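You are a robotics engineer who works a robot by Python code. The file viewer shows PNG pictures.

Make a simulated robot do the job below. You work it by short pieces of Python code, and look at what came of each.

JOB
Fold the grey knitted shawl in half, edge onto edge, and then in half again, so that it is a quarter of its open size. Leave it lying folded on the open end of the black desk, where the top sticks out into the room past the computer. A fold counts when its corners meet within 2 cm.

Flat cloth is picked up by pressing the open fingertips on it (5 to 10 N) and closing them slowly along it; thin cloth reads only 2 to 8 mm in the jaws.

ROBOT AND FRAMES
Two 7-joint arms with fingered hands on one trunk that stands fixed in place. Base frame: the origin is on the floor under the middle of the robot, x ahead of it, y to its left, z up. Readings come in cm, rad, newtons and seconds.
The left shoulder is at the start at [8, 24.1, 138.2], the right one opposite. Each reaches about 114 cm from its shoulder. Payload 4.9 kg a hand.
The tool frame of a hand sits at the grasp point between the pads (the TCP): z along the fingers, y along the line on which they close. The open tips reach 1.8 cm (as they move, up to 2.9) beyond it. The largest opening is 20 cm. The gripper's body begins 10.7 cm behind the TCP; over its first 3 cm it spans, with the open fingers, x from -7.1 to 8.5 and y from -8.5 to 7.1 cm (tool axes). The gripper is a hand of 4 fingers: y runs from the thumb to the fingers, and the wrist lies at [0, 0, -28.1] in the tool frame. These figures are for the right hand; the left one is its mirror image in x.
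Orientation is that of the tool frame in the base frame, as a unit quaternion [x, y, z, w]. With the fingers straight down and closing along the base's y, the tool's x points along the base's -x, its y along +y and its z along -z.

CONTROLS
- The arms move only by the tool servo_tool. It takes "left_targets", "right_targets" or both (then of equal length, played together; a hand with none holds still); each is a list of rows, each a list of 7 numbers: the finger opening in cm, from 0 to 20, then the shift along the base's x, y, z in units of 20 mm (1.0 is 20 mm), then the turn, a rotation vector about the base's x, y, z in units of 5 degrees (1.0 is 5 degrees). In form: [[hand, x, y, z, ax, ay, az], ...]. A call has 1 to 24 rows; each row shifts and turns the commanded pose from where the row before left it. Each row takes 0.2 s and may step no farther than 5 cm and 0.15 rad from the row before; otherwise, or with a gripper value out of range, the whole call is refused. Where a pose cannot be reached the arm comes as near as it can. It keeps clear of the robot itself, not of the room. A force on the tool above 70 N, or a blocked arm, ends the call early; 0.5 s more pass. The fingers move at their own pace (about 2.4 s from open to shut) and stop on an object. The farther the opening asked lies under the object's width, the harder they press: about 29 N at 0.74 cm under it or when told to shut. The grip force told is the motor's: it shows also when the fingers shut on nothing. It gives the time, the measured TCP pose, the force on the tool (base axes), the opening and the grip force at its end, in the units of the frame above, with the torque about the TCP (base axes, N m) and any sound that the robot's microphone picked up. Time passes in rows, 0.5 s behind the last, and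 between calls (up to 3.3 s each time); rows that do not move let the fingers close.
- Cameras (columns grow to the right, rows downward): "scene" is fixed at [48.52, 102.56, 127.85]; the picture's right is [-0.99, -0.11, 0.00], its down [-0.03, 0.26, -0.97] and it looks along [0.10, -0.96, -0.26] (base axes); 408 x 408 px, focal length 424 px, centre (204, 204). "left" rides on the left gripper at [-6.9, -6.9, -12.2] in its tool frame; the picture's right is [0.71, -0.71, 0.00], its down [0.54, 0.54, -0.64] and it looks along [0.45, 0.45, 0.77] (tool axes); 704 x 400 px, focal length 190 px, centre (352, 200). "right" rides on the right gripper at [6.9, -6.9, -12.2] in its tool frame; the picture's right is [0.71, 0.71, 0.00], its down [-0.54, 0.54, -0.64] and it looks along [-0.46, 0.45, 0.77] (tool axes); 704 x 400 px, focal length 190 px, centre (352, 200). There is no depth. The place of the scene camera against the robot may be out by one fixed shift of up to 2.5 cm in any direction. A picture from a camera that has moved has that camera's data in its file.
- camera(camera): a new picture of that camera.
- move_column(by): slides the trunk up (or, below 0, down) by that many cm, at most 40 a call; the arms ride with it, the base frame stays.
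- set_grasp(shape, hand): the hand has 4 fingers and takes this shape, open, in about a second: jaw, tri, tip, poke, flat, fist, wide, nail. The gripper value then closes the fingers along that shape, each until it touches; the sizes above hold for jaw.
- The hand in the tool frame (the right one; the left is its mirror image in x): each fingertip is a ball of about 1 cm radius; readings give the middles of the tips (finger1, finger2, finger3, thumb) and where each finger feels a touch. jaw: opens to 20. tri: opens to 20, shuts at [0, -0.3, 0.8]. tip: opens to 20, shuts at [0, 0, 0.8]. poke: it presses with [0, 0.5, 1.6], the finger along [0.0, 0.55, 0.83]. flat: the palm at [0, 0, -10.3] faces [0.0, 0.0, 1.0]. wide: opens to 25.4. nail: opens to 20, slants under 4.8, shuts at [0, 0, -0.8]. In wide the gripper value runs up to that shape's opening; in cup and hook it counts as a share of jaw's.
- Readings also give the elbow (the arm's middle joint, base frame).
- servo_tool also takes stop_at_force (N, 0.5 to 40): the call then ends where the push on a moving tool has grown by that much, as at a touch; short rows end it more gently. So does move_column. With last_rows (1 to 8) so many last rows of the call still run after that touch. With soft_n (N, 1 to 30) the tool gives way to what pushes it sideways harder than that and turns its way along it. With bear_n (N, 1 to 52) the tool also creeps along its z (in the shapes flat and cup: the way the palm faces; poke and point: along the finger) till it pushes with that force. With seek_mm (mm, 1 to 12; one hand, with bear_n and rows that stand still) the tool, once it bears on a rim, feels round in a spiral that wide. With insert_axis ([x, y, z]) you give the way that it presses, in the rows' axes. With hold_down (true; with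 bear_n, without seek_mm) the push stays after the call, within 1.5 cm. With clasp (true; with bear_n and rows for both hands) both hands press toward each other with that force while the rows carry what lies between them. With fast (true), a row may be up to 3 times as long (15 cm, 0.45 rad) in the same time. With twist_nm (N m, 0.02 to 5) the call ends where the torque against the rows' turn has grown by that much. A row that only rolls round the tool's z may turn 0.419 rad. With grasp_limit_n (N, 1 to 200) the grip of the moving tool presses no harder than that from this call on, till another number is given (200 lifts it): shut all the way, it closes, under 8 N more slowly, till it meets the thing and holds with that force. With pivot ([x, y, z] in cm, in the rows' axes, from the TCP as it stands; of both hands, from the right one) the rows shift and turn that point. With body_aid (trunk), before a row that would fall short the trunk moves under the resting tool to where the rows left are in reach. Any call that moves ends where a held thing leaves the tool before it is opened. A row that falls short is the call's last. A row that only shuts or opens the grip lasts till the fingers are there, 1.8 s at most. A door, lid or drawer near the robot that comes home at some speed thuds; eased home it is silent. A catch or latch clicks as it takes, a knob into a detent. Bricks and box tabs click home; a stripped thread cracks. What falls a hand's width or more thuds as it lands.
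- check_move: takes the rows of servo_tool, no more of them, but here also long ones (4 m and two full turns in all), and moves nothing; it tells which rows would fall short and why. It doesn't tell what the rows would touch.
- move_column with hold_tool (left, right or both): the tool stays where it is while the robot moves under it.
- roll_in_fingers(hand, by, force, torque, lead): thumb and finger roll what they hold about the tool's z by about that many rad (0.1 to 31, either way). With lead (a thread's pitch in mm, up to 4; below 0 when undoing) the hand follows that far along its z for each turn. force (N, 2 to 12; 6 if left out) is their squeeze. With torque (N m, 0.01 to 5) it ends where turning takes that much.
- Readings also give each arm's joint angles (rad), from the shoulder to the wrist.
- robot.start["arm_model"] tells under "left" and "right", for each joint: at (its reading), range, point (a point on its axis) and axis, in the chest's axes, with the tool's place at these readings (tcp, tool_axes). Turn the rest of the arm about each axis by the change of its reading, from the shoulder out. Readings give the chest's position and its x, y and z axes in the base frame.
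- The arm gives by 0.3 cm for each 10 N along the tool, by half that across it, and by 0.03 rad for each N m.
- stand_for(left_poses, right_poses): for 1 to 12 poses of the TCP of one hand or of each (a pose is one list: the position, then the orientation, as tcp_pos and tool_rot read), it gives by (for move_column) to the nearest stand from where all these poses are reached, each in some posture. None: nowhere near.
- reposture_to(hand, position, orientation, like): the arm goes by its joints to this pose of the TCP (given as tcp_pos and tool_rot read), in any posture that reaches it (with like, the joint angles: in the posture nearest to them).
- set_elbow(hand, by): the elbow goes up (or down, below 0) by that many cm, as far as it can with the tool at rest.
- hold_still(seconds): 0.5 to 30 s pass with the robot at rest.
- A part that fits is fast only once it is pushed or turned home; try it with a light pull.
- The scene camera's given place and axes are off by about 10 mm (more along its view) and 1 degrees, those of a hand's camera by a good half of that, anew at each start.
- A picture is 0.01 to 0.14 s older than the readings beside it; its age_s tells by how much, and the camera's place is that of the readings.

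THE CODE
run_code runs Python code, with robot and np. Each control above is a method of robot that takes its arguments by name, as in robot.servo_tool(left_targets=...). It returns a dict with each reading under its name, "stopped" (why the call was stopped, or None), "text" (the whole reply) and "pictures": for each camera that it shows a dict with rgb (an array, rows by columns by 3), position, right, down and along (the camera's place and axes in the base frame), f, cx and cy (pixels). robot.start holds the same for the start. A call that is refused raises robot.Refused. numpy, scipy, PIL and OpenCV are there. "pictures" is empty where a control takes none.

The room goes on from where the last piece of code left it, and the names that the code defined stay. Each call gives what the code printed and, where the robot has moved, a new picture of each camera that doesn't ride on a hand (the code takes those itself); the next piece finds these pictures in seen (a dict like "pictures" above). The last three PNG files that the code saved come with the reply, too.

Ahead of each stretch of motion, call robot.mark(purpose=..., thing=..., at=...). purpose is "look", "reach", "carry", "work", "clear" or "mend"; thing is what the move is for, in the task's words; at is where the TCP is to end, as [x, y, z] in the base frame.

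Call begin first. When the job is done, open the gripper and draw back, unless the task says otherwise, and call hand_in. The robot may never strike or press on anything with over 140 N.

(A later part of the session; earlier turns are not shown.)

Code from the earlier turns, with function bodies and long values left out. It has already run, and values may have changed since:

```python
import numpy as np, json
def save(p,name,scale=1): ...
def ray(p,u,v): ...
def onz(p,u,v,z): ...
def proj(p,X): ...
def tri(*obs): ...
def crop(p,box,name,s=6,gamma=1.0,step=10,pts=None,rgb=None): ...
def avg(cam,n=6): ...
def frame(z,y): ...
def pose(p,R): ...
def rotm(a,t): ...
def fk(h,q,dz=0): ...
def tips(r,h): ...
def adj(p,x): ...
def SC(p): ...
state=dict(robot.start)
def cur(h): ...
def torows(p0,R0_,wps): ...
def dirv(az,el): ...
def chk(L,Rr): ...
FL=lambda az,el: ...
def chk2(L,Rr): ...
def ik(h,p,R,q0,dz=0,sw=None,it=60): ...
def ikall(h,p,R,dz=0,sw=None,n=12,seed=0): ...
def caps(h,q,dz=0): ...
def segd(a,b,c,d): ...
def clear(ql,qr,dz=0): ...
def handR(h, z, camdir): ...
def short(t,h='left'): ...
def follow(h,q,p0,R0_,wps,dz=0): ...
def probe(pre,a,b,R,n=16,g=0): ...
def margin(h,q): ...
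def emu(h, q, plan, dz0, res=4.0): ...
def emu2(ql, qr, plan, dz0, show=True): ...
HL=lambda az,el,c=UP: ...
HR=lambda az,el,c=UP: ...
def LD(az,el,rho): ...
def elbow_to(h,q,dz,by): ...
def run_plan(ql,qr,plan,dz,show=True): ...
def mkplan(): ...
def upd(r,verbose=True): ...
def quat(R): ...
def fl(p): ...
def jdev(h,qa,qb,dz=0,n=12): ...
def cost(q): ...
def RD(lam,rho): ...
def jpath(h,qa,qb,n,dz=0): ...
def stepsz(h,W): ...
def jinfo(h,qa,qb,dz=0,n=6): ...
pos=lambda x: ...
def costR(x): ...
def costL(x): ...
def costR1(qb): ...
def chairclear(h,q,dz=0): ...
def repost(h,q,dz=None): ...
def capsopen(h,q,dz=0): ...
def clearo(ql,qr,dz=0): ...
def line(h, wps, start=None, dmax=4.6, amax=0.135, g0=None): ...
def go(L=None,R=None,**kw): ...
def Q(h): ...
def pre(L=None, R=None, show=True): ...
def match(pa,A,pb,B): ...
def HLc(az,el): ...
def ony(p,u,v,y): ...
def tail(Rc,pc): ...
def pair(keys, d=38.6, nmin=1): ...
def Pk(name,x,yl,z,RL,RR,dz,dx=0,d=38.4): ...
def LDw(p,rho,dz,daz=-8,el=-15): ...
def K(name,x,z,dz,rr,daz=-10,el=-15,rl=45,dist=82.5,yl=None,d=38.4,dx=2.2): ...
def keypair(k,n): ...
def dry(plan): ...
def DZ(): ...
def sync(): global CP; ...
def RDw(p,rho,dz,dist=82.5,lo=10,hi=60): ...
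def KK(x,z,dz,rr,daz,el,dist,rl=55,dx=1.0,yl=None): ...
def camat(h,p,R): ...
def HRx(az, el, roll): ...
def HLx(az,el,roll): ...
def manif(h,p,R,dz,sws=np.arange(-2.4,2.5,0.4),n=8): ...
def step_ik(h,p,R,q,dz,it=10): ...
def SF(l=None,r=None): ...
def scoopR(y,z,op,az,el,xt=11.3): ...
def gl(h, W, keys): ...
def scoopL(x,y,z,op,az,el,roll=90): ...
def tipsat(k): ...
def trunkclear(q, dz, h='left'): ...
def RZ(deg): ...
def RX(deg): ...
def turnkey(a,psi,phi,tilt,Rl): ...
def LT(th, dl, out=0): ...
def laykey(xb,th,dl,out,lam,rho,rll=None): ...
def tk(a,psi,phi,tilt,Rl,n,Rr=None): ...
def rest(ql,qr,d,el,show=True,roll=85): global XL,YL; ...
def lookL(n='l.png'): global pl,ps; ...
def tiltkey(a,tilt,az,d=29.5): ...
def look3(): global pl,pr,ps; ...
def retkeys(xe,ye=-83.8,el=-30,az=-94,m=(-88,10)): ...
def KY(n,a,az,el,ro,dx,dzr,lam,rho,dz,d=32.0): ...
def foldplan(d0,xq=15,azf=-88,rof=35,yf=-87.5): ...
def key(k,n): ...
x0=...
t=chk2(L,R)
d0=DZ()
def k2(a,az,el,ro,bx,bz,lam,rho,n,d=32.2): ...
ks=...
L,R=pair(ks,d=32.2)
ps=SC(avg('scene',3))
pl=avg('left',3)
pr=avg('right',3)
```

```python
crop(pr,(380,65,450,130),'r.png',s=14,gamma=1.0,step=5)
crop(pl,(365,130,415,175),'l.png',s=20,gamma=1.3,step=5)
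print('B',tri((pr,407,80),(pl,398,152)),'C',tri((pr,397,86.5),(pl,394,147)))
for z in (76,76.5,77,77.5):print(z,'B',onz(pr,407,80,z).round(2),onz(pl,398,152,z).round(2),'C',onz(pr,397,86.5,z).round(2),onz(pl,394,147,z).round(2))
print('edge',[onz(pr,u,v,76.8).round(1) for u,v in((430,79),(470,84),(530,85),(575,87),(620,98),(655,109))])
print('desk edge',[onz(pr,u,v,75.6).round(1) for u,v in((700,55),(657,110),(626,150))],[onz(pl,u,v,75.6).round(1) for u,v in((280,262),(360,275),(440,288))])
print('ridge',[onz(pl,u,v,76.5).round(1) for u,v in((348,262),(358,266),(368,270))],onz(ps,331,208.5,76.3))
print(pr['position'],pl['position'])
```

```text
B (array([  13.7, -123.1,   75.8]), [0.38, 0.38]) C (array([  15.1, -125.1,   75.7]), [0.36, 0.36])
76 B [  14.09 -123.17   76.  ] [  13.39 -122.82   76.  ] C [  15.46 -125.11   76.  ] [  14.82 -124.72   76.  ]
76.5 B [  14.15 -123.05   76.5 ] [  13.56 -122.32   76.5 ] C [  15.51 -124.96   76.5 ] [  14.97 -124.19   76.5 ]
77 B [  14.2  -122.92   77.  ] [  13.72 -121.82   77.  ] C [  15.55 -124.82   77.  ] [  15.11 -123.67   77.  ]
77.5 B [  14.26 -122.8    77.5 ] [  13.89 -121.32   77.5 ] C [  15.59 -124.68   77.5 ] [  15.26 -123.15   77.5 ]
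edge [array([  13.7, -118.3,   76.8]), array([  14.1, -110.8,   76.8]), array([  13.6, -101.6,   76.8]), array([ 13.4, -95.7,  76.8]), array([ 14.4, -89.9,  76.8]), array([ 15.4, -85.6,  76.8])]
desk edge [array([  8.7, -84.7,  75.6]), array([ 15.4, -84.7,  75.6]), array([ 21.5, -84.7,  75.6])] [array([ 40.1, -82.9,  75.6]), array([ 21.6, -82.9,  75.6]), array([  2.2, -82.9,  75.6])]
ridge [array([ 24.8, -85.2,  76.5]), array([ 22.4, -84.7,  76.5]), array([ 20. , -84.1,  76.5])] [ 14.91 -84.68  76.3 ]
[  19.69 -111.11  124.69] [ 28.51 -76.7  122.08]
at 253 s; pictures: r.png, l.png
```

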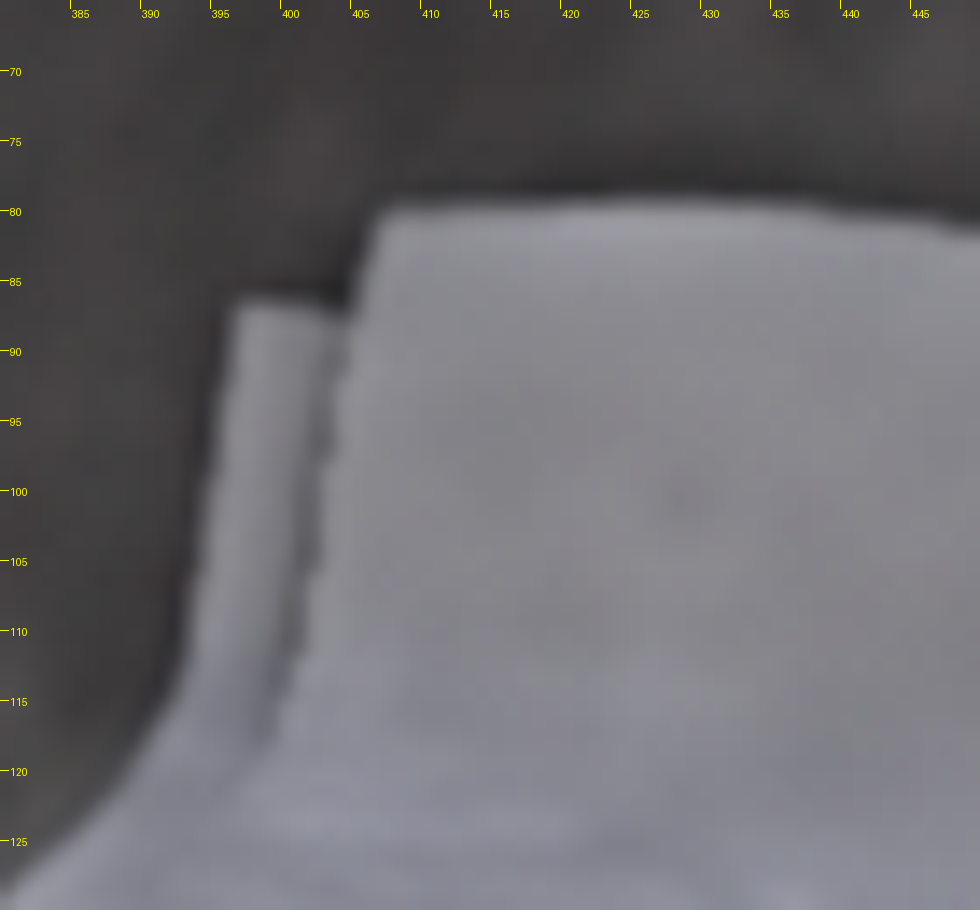

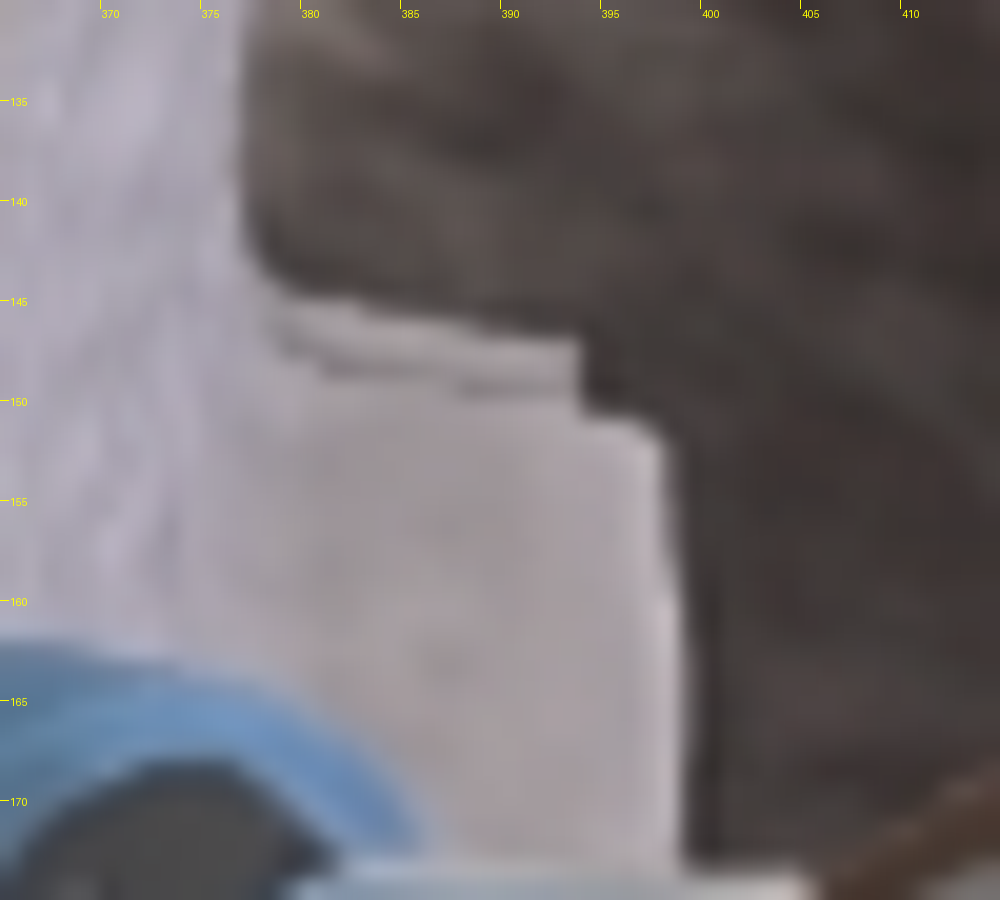

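```python
import inspect
look3()
```

```text
[[ 29.26 -85.49 108.74]
 [ 29.07 -84.98 107.57]
 [ 26.98 -85.6  107.89]
 [ 27.29 -85.61 109.09]]
at 254 s; pictures: s.png, l.png, r.png
```

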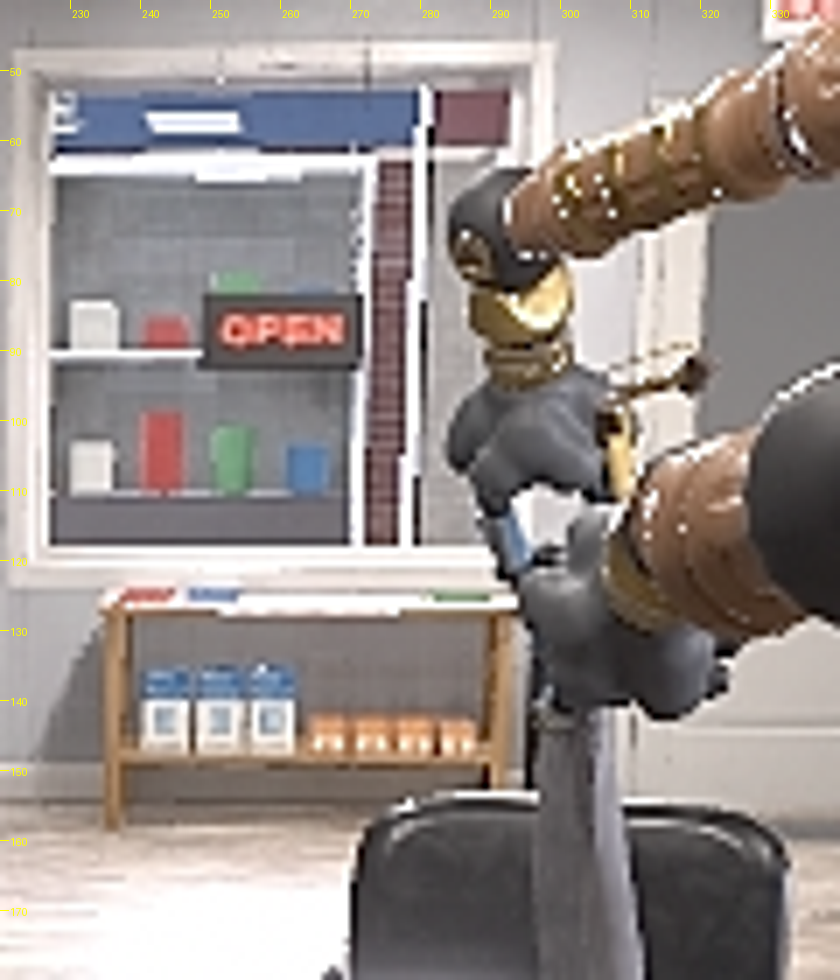

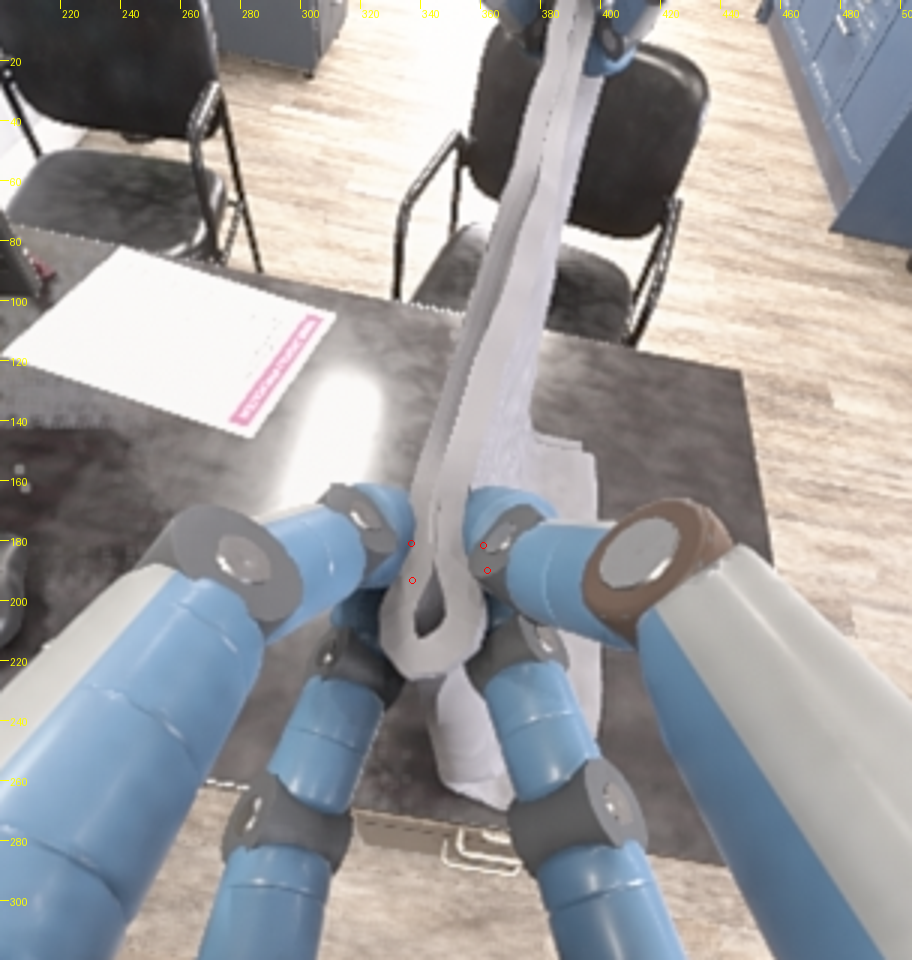

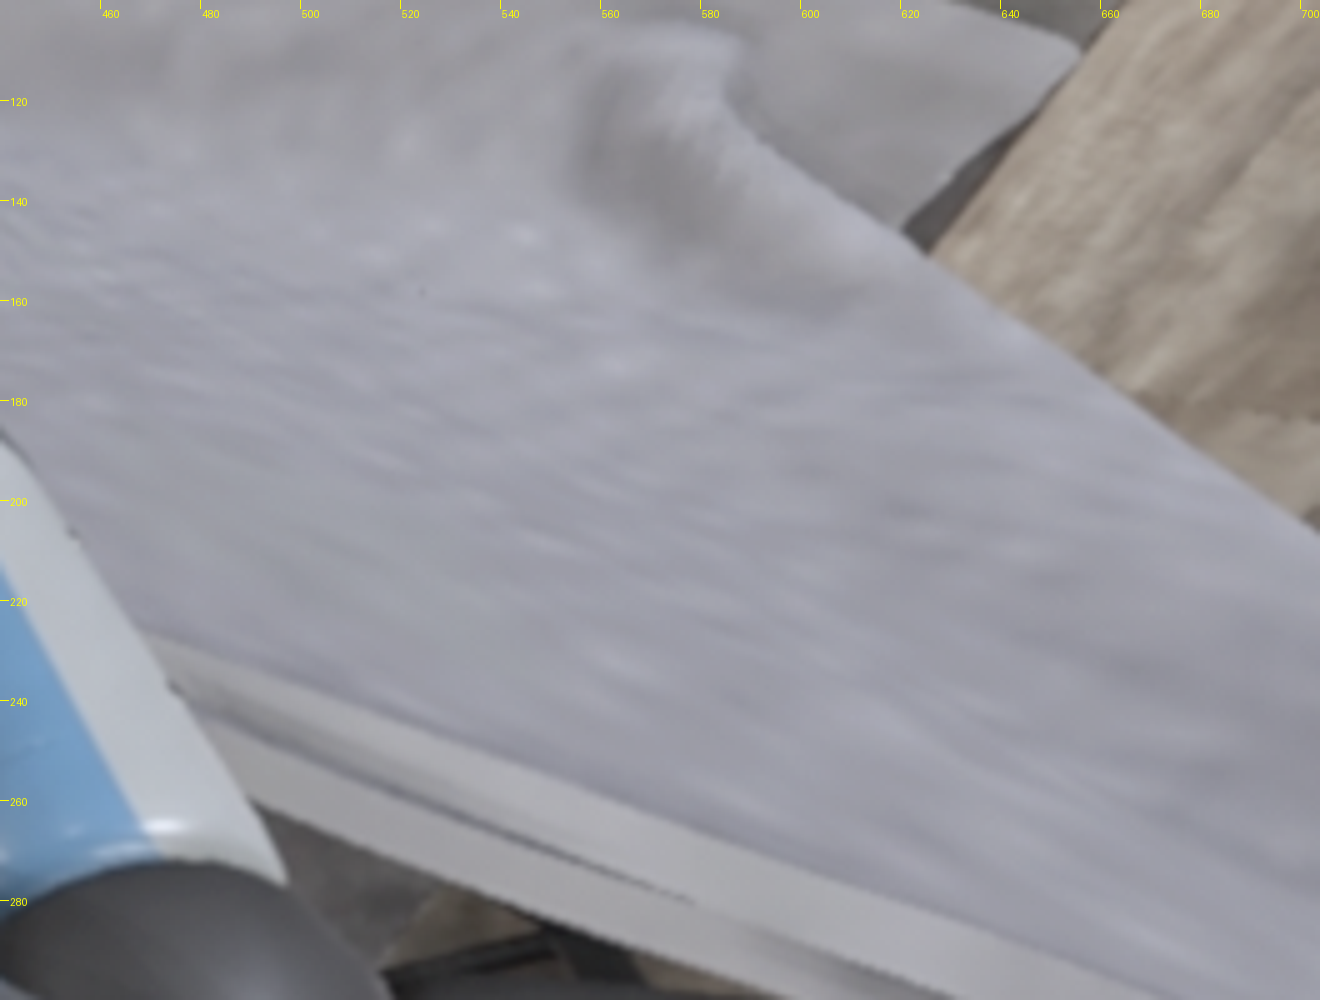

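```python
pl=avg('left',6); pr=avg('right',6); ps=SC(avg('scene',3))
save(pl,'l.png',2); save(pr,'r.png',2); crop(ps,(190,60,408,330),'s.png',s=4)
print(state.keys())
for k in state:
    if k not in('text','pictures'): print(k,state[k])
```

```text
dict_keys(['stopped', 'text', 't', 'left_tcp_pos', 'left_tool_rot', 'left_ft_force', 'left_wrist_torque', 'left_gripper_width', 'left_finger_force', 'left_shape', 'left_fingertips', 'left_joint angles', 'left_elbow', 'right_tcp_pos', 'right_tool_rot', 'right_ft_force', 'right_wrist_torque', 'right_gripper_width', 'right_finger_force', 'right_shape', 'right_fingertips', 'right_joint angles', 'right_elbow', 'trunk travel left (down, up)', 'chest position', 'chest axes', 'pictures', 'arm_model', "right joints allow a turn about the tool's z of", "left joints allow a turn about the tool's z of", 'left_mean force', 'right_mean force', 'right hand out of reach, approached as far as the arm can', 'left hand out of reach, approached as far as the arm can'])
stopped None
t 252.8
left_tcp_pos [27.81, -84.44, 108.6]
left_tool_rot [0.232, 0.796, -0.522, 0.201]
left_ft_force [-0.6, -2.7, -1.9]
left_wrist_torque [-0.02, -0.03, -0.01]
left_gripper_width 0.01
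left_finger_force 14.9
left_shape jaw
left_fingertips [[-1.42, 0.37, 1.03], [-0.53, 1.3, 0.98], [0.89, -0.36, 1.27], [-0.04, -1.07, 0.86]]
left_joint angles [-1.103, 1.288, -1.145, 0.583, 0.707, -0.389, 2.875]
left_elbow [24.18, -16.26, 122.12]
right_tcp_pos [26.58, -116.87, 111.81]
right_tool_rot [0.342, 0.901, -0.266, -0.021]
right_ft_force [0.3, 2.0, -0.3]
right_wrist_torque [0.03, -0.03, -0.02]
right_gripper_width 0.67
right_finger_force 15.2
right_shape jaw
right_fingertips [[1.68, 0.04, 0.92], [-0.35, 0.79, 0.78], [-1.13, 0.12, 0.87], [0.07, -1.56, 0.93]]
right_joint angles [1.581, 1.834, -2.159, 0.789, 1.658, -1.145, -1.614]
right_elbow [11.15, -68.05, 142.14]
trunk travel left (down, up) [-34.9, 49.1]
chest position [0.34, -0.87, 133.13]
chest axes [[1.0, -0.0001, -0.0024], [0.0001, 1.0, 0.0065], [0.0024, -0.0065, 1.0]]
arm_model {'left': {'at': [0.80966, 1.73573, -1.41878, 2.09195, -1.35612, 1.61775, -0.27088], 'range': [[-1.8675, 1.8675], [-1.15192, 2.16421], [-2.56563, 2.56563], [0.03491, 2.56563], [-2.86234, 2.86234], [-2.00713, 2.00713], [-3.00197, 3.00197]], 'point': [[7.23, 23.98, 11.1], [7.29, 23.99, 0.07], [16.41, 33.57, 2.33], [40.57, 53.03, 8.23], [47.97, 41.43, 9.78], [55.46, 14.41, 11.14], [55.52, 14.42, 4.14]], 'axis': [[-0.0051, -0.0008, 1.0], [0.7241, -0.6897, 0.0032], [-0.6795, -0.7141, -0.1682], [0.2266, 0.0138, -0.9739], [-0.2668, 0.9625, -0.0484], [0.9635, 0.2675, 0.0092], [-0.0093, -0.001, 1.0]], 'slides': [False, False, False, False, False, False, False], 'tcp': [55.72, 14.44, -16.93], 'tool_axes': [[-1.0, 0.0, -0.0093], [0.0, 1.0, 0.001], [0.0093, 0.001, -1.0]]}, 'right': {'at': [-0.50562, 1.64026, 1.46293, 1.67168, 1.49435, 1.66941, 0.39776], 'range': [[-1.8675, 1.8675], [-1.15192, 2.16421], [-2.56563, 2.56563], [0.03491, 2.56563], [-2.86234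, 2.86234], [-2.00713, 2.00713], [-3.00197, 3.00197]], 'point': [[7.23, -24.21, 11.07], [7.29, -24.2, 0.03], [18.99, -17.72, 1.03], [48.27, -6.21, 3.81], [57.13, -16.71, 5.5], [67.92, -42.47, 8.34], [67.98, -42.46, 1.34]], 'axis': [[0.0051, 0.0008, -1.0], [0.4844, -0.8749, 0.0018], [0.8724, 0.4831, 0.0743], [0.1177, -0.06, -0.9912], [0.3842, -0.9177, 0.1012], [0.922, 0.387, 0.009], [0.0094, 0.0009, -1.0]], 'slides': [False, False, False, False, False, False, False], 'tcp': [68.18, -42.44, -19.73], 'tool_axes': [[-1.0, 0.0004, -0.0094], [0.0004, 1.0, 0.0009], [0.0094, 0.0009, -1.0]]}}
right joints allow a turn about the tool's z of [4.712, -1.222]
left joints allow a turn about the tool's z of [3.665, -1.047]
left_mean force [-0.16, -0.72, -0.68]
right_mean force [0.11, 0.79, -1.01]
right hand out of reach, approached as far as the arm can row 1
left hand out of reach, approached as far as the arm can row 10 (row 10: the arm would meet the other arm; short by 0.5 cm and 0.017 rad)
at 254 s; pictures: l.png, r.png, s.png
```

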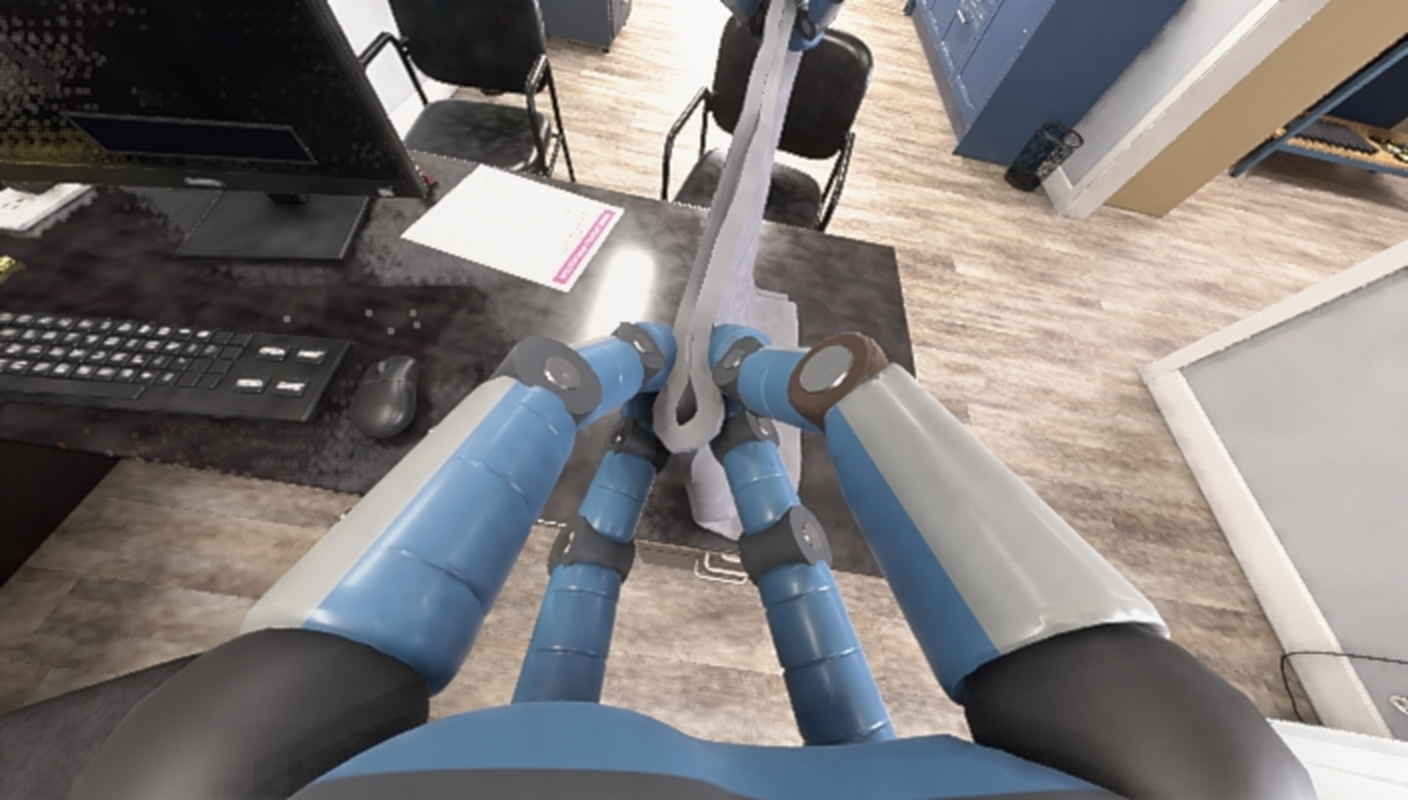

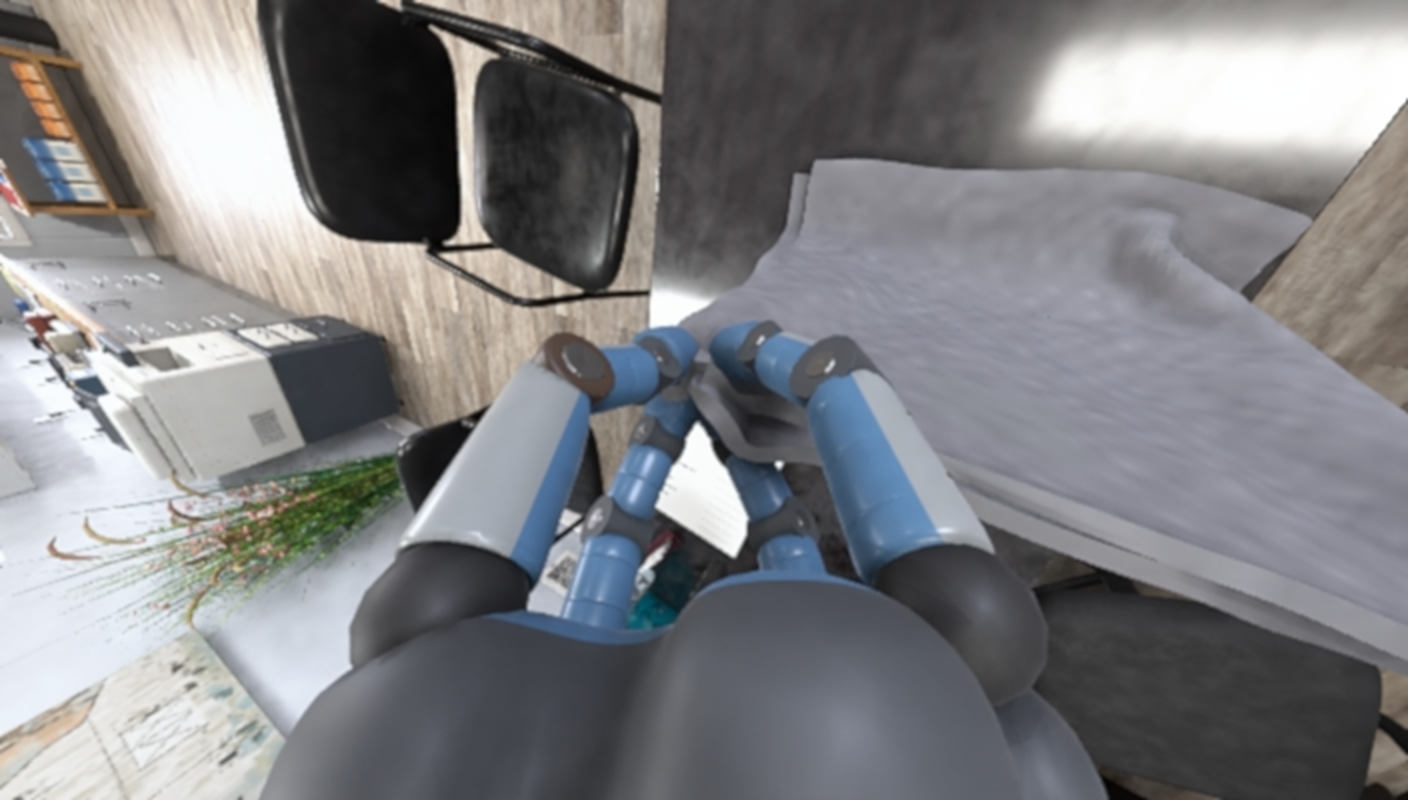

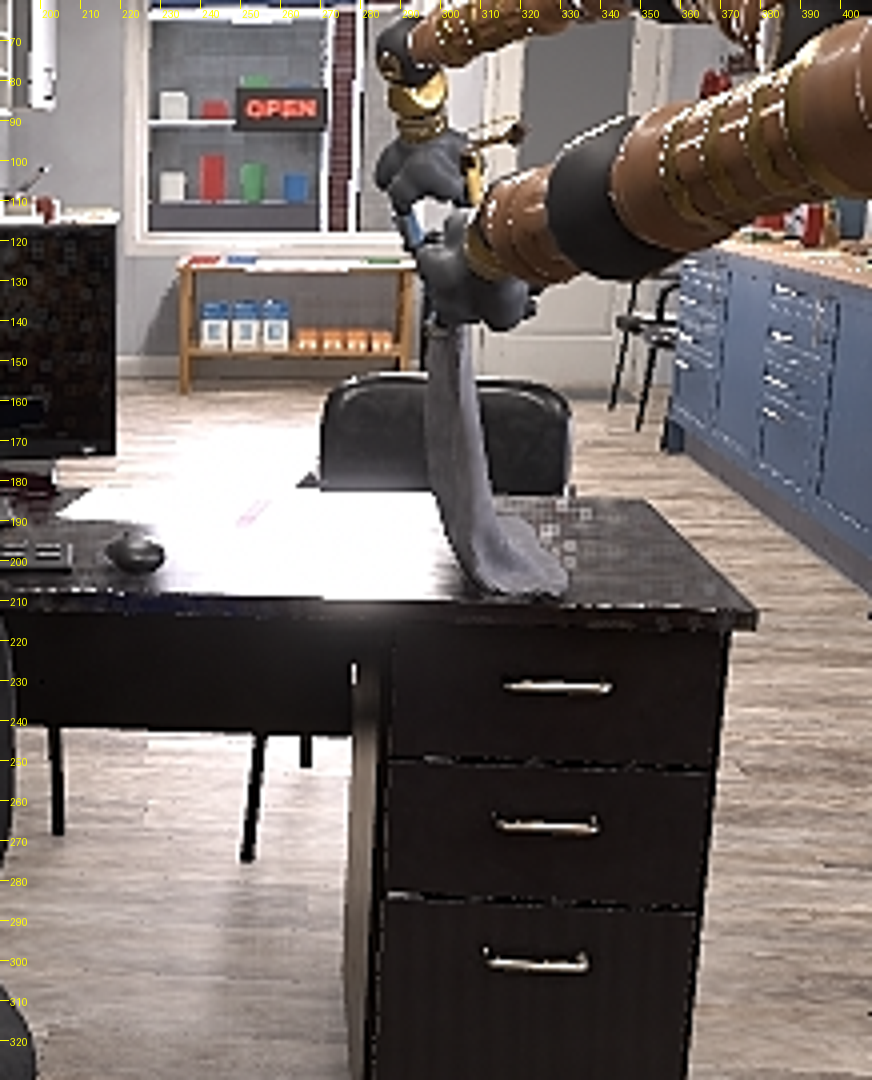

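```python
G=dict(globals())
for k,v in G.items():
    if isinstance(v,dict) and 'rgb' in v:
        print(k, v['rgb'].shape, np.round(v['position'],1), np.round(v['along'],2))
import os,glob
for f in sorted(glob.glob('*.png'),key=os.path.getmtime): print(f,os.path.getmtime(f))
```

```text
S0 (408, 408, 3) [ 48.5 102.6 127.8] [ 0.1  -0.96 -0.26]
L0 (400, 704, 3) [ 63.8   7.7 132.8] [-0.45  0.45 -0.77]
S1 (408, 408, 3) [ 48.1 103.  126.4] [ 0.12 -0.96 -0.25]
pl (400, 704, 3) [ 28.5 -76.7 122.1] [-0.05 -0.48 -0.88]
pr (400, 704, 3) [  19.7 -111.1  124.7] [ 0.46 -0.36 -0.82]
L2 (400, 704, 3) [ 40.4 -14.   53.6] [ 0.8  -0.19  0.57]
R2 (400, 704, 3) [ 73.6 -56.2  92.8] [ 0.85 -0.38 -0.38]
S2 (408, 408, 3) [ 48.1 103.  126.4] [ 0.12 -0.96 -0.25]
L3 (400, 704, 3) [ 52.6 -29.2  49.1] [0.69 0.26 0.67]
S3 (408, 408, 3) [ 48.1 103.  126.4] [ 0.12 -0.96 -0.25]
L4 (400, 704, 3) [ 59.9 -25.1  48.1] [0.63 0.26 0.73]
S4 (408, 408, 3) [ 48.1 103.  126.4] [ 0.12 -0.96 -0.25]
L5 (400, 704, 3) [ 60.4 -25.   48.4] [0.63 0.26 0.73]
S5 (408, 408, 3) [ 48.1 103.  126.4] [ 0.12 -0.96 -0.25]
L6 (400, 704, 3) [55.3 -2.2 92.6] [ 0.94 -0.3  -0.14]
S6 (408, 408, 3) [ 48.1 103.  126.4] [ 0.12 -0.96 -0.25]
L7 (400, 704, 3) [ 55.3  -2.3 132.5] [ 0.94 -0.3  -0.14]
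S7 (408, 408, 3) [ 48.1 103.  126.4] [ 0.12 -0.96 -0.25]
R7 (400, 704, 3) [ 73.7 -56.2 132.6] [ 0.85 -0.38 -0.38]
L8 (400, 704, 3) [ 55.3  -2.  132.4] [ 0.94 -0.3  -0.13]
S8 (408, 408, 3) [ 48.1 103.  126.4] [ 0.12 -0.96 -0.25]
R8 (400, 704, 3) [ 51.2  -2.2 103.9] [ 0.67 -0.51 -0.53]
L9 (400, 704, 3) [ 55.3  -2.1 132.4] [ 0.94 -0.3  -0.14]
S9 (408, 408, 3) [ 48.1 103.  126.4] [ 0.12 -0.96 -0.25]
R9 (400, 704, 3) [61.1  0.1 99.5] [ 0.66 -0.55 -0.51]
L10 (400, 704, 3) [ 55.2  -2.1 164.4] [ 0.94 -0.3  -0.14]
S10 (408, 408, 3) [ 48.1 103.  126.4] [ 0.12 -0.96 -0.25]
R10 (400, 704, 3) [ 61.1   0.  131.4] [ 0.66 -0.55 -0.51]
L11 (400, 704, 3) [ 60.5 -30.5 174.7] [ 0.8  -0.21 -0.57]
S11 (408, 408, 3) [ 48.1 103.  126.4] [ 0.12 -0.96 -0.25]
R11 (400, 704, 3) [ 51.8 -67.2 163.3] [ 0.96 -0.26 -0.11]
L12 (400, 704, 3) [ 36.1 -67.9 171.9] [ 0.71 -0.47 -0.52]
S12 (408, 408, 3) [ 48.1 103.  126.4] [ 0.12 -0.96 -0.25]
R12 (400, 704, 3) [  34.1 -107.5  169.4] [ 0.83 -0.44 -0.34]
L13 (400, 704, 3) [  0.3 -68.9 165.7] [ 0.3  -0.79 -0.54]
S13 (408, 408, 3) [ 48.1 103.  126.4] [ 0.12 -0.96 -0.25]
R13 (400, 704, 3) [  -2.5 -115.2  169.4] [ 0.59 -0.29 -0.75]
L14 (400, 704, 3) [ 13.5 -70.3 154.6] [ 0.51 -0.63 -0.58]
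S14 (408, 408, 3) [ 48.1 103.  126.4] [ 0.12 -0.96 -0.25]
R14 (400, 704, 3) [  12.2 -114.5  155.5] [ 0.73 -0.29 -0.62]
L15 (400, 704, 3) [ 20.4 -71.4 146.2] [ 0.61 -0.52 -0.6 ]
S15 (408, 408, 3) [ 48.1 103.  126.4] [ 0.12 -0.96 -0.25]
L16 (400, 704, 3) [ 38.2 -72.  119.7] [ 0.74 -0.44 -0.5 ]
S16 (408, 408, 3) [ 48.1 103.  126.4] [ 0.12 -0.96 -0.25]
R16 (400, 704, 3) [  37.  -110.   115.5] [ 0.85 -0.48 -0.2 ]
L17 (400, 704, 3) [  7.6 -68.1  90.4] [ 0.54 -0.72 -0.44]
S17 (408, 408, 3) [ 48.1 103.  126.4] [ 0.12 -0.96 -0.25]
R17 (400, 704, 3) [   3.6 -114.2   93.2] [ 0.78 -0.25 -0.57]
L18 (400, 704, 3) [  3.3 -66.8  80.6] [ 0.56 -0.81 -0.19]
S18 (408, 408, 3) [ 48.1 103.  126.4] [ 0.12 -0.96 -0.25]
R18 (400, 704, 3) [   1.9 -114.7   89.2] [ 0.78 -0.26 -0.56]
L19 (400, 704, 3) [  3.3 -66.8  80.6] [ 0.56 -0.81 -0.19]
S19 (408, 408, 3) [ 48.1 103.  126.4] [ 0.12 -0.96 -0.25]
R19 (400, 704, 3) [  -0.7 -113.6   97.7] [ 0.62 -0.23 -0.75]
ps (408, 408, 3) [ 48.1 103.  126.4] [ 0.12 -0.96 -0.25]
pl0 (400, 704, 3) [ 20.8 -72.3 125.3] [ 0.68 -0.68 -0.25]
pl2 (400, 704, 3) [ 30.  -64.9  83.8] [ 0.88 -0.47 -0.07]
p_ (400, 704, 3) [ 20.7 -71.6 125.1] [ 0.68 -0.69 -0.25]
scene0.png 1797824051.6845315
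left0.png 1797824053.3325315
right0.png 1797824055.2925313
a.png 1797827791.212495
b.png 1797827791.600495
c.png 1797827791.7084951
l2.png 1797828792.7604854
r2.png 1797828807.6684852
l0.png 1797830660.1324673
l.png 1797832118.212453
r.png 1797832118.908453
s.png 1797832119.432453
at 254 s; pictures: none, as the robot has not moved
```

```python
pr=avg('right',10); pl=avg('left',10)
def enh(p,box,name,s,lo,hi):
    x0,y0,x1,y1=box
    a=p['rgb'].astype(float)
    a=np.clip((a-lo)/(hi-lo),0,1)*255
    q=dict(p); q['rgb']=a.astype(np.uint8)
    crop(q,box,name,s=s)
enh(pr,(335,60,704,260),'a.png',4,60,200)
enh(pr,(310,150,480,270),'b.png',8,20,200)
enh(pl,(335,0,440,170),'c.png',6,80,255)
```

```text
at 254 s; pictures: a.png, b.png, c.png
```

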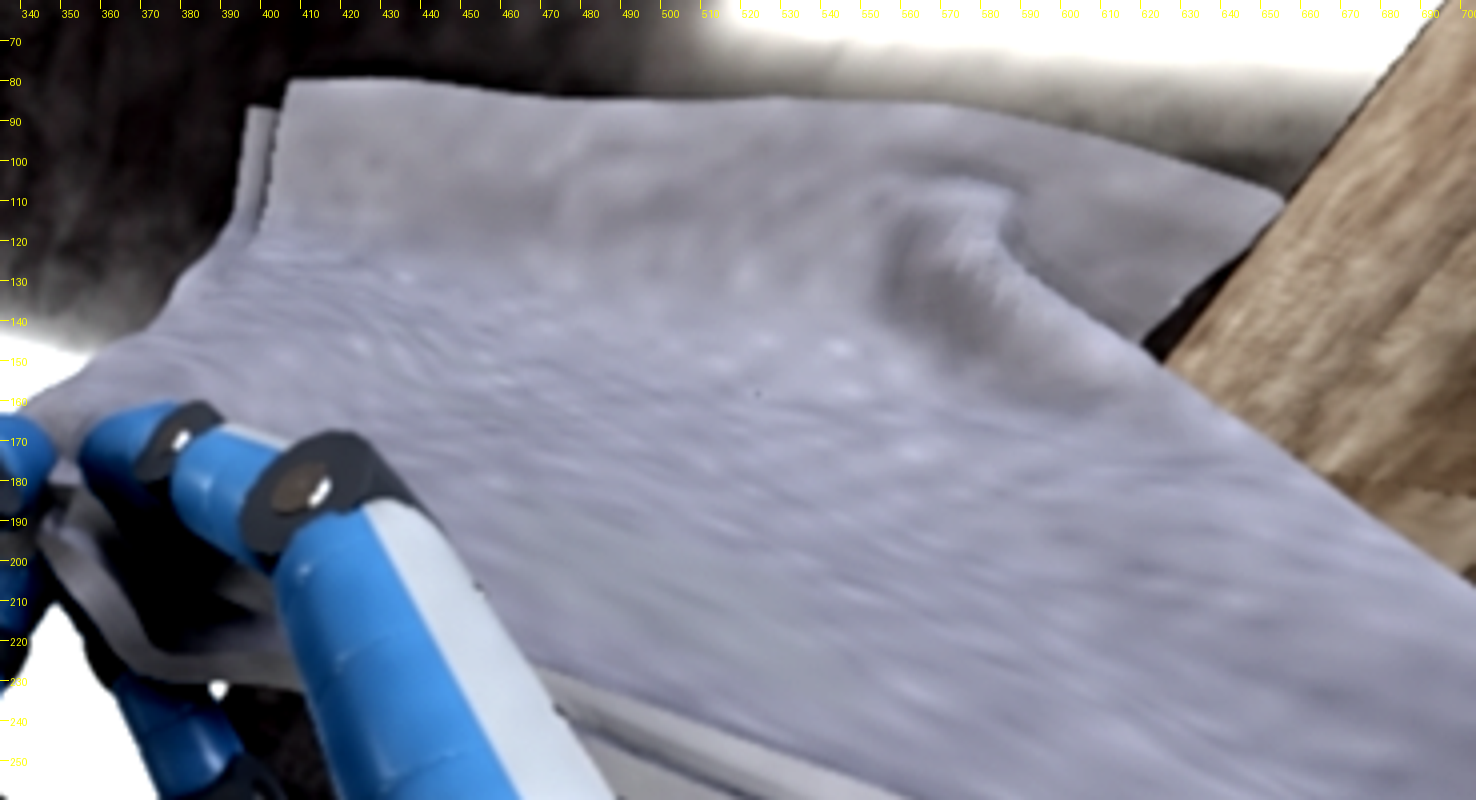

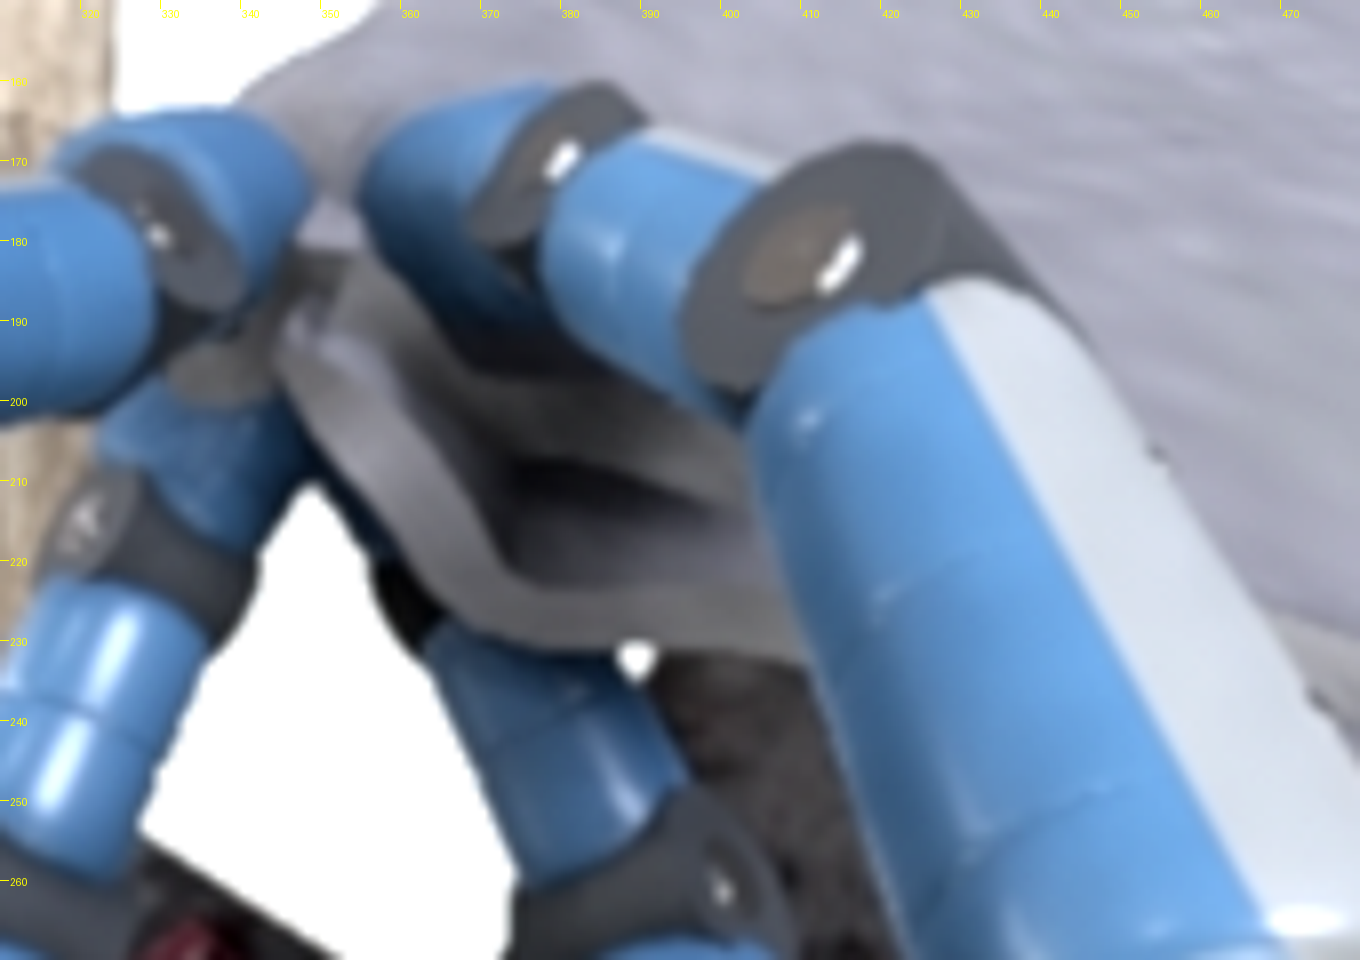

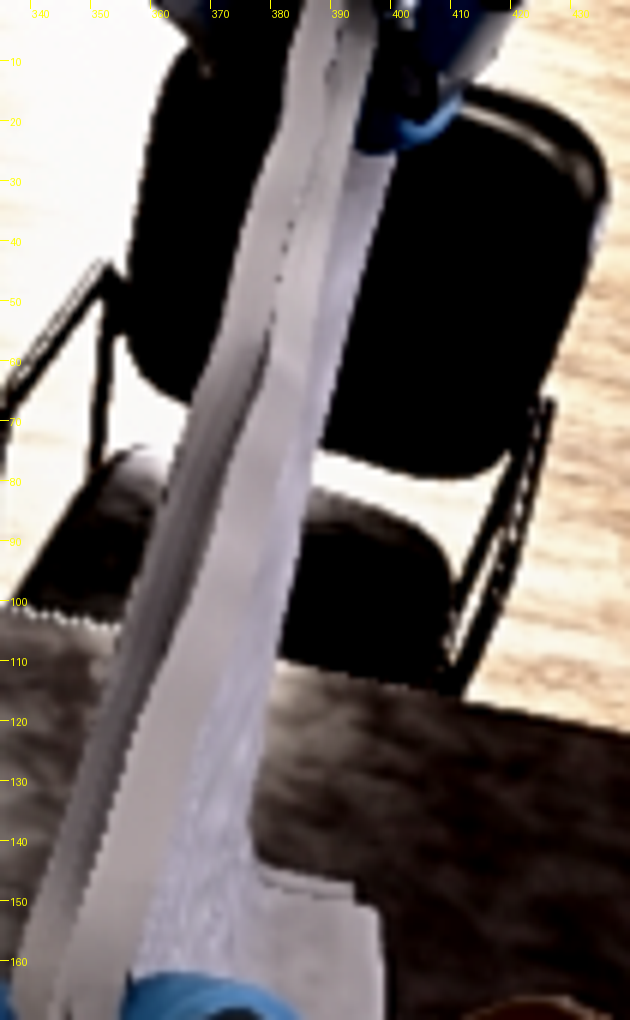

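```python
sync()
for n,(a,b) in dict(B=((397.6,151.0),(407.3,80.2)),C=((393.9,147.2),(397.2,86.7))).items():
    print(n,tri((pl,*a),(pr,*b)))
    for z in (76.2,76.8): print('   z',z,'L',np.round(onz(pl,*a,z),1),'R',np.round(onz(pr,*b,z),1))
print('far desk corner L',onz(pl,446.5,123.5,75.6))
print('far edge R',onz(pr,333,20,75.6),onz(pr,326,140,75.6))
print('far edge L',onz(pl,410,116,75.6),onz(pl,345,104,75.6))
print(cur('left'),cur('right'),DZ())
import dis
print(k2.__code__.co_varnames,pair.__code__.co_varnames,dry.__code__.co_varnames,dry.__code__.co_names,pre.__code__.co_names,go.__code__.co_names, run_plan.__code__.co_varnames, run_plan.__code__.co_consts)
```

```text
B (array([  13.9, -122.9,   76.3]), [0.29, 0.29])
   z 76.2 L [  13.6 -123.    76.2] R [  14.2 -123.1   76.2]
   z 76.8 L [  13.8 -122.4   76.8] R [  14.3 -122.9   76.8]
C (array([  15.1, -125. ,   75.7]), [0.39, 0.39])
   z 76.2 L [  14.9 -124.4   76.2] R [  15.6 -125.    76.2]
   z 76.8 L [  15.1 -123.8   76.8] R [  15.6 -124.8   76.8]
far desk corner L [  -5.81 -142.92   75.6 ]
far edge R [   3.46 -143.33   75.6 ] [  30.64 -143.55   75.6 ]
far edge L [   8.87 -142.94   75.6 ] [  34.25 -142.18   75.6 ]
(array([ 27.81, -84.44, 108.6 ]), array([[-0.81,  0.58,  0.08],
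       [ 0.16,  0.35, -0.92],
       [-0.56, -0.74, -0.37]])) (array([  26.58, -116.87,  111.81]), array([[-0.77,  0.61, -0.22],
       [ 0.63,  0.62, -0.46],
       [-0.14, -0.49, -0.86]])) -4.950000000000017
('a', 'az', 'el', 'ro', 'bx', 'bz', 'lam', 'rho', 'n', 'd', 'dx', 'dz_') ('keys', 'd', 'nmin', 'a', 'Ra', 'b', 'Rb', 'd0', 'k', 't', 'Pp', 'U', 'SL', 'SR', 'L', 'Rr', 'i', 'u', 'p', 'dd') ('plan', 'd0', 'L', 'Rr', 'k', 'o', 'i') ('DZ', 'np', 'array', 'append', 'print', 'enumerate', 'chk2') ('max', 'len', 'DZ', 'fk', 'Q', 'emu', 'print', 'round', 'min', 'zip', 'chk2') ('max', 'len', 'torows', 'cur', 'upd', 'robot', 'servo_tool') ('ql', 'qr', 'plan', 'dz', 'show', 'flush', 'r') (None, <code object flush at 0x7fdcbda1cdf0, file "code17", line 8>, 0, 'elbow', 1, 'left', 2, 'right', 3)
at 254 s; pictures: none, as the robot has not moved
```

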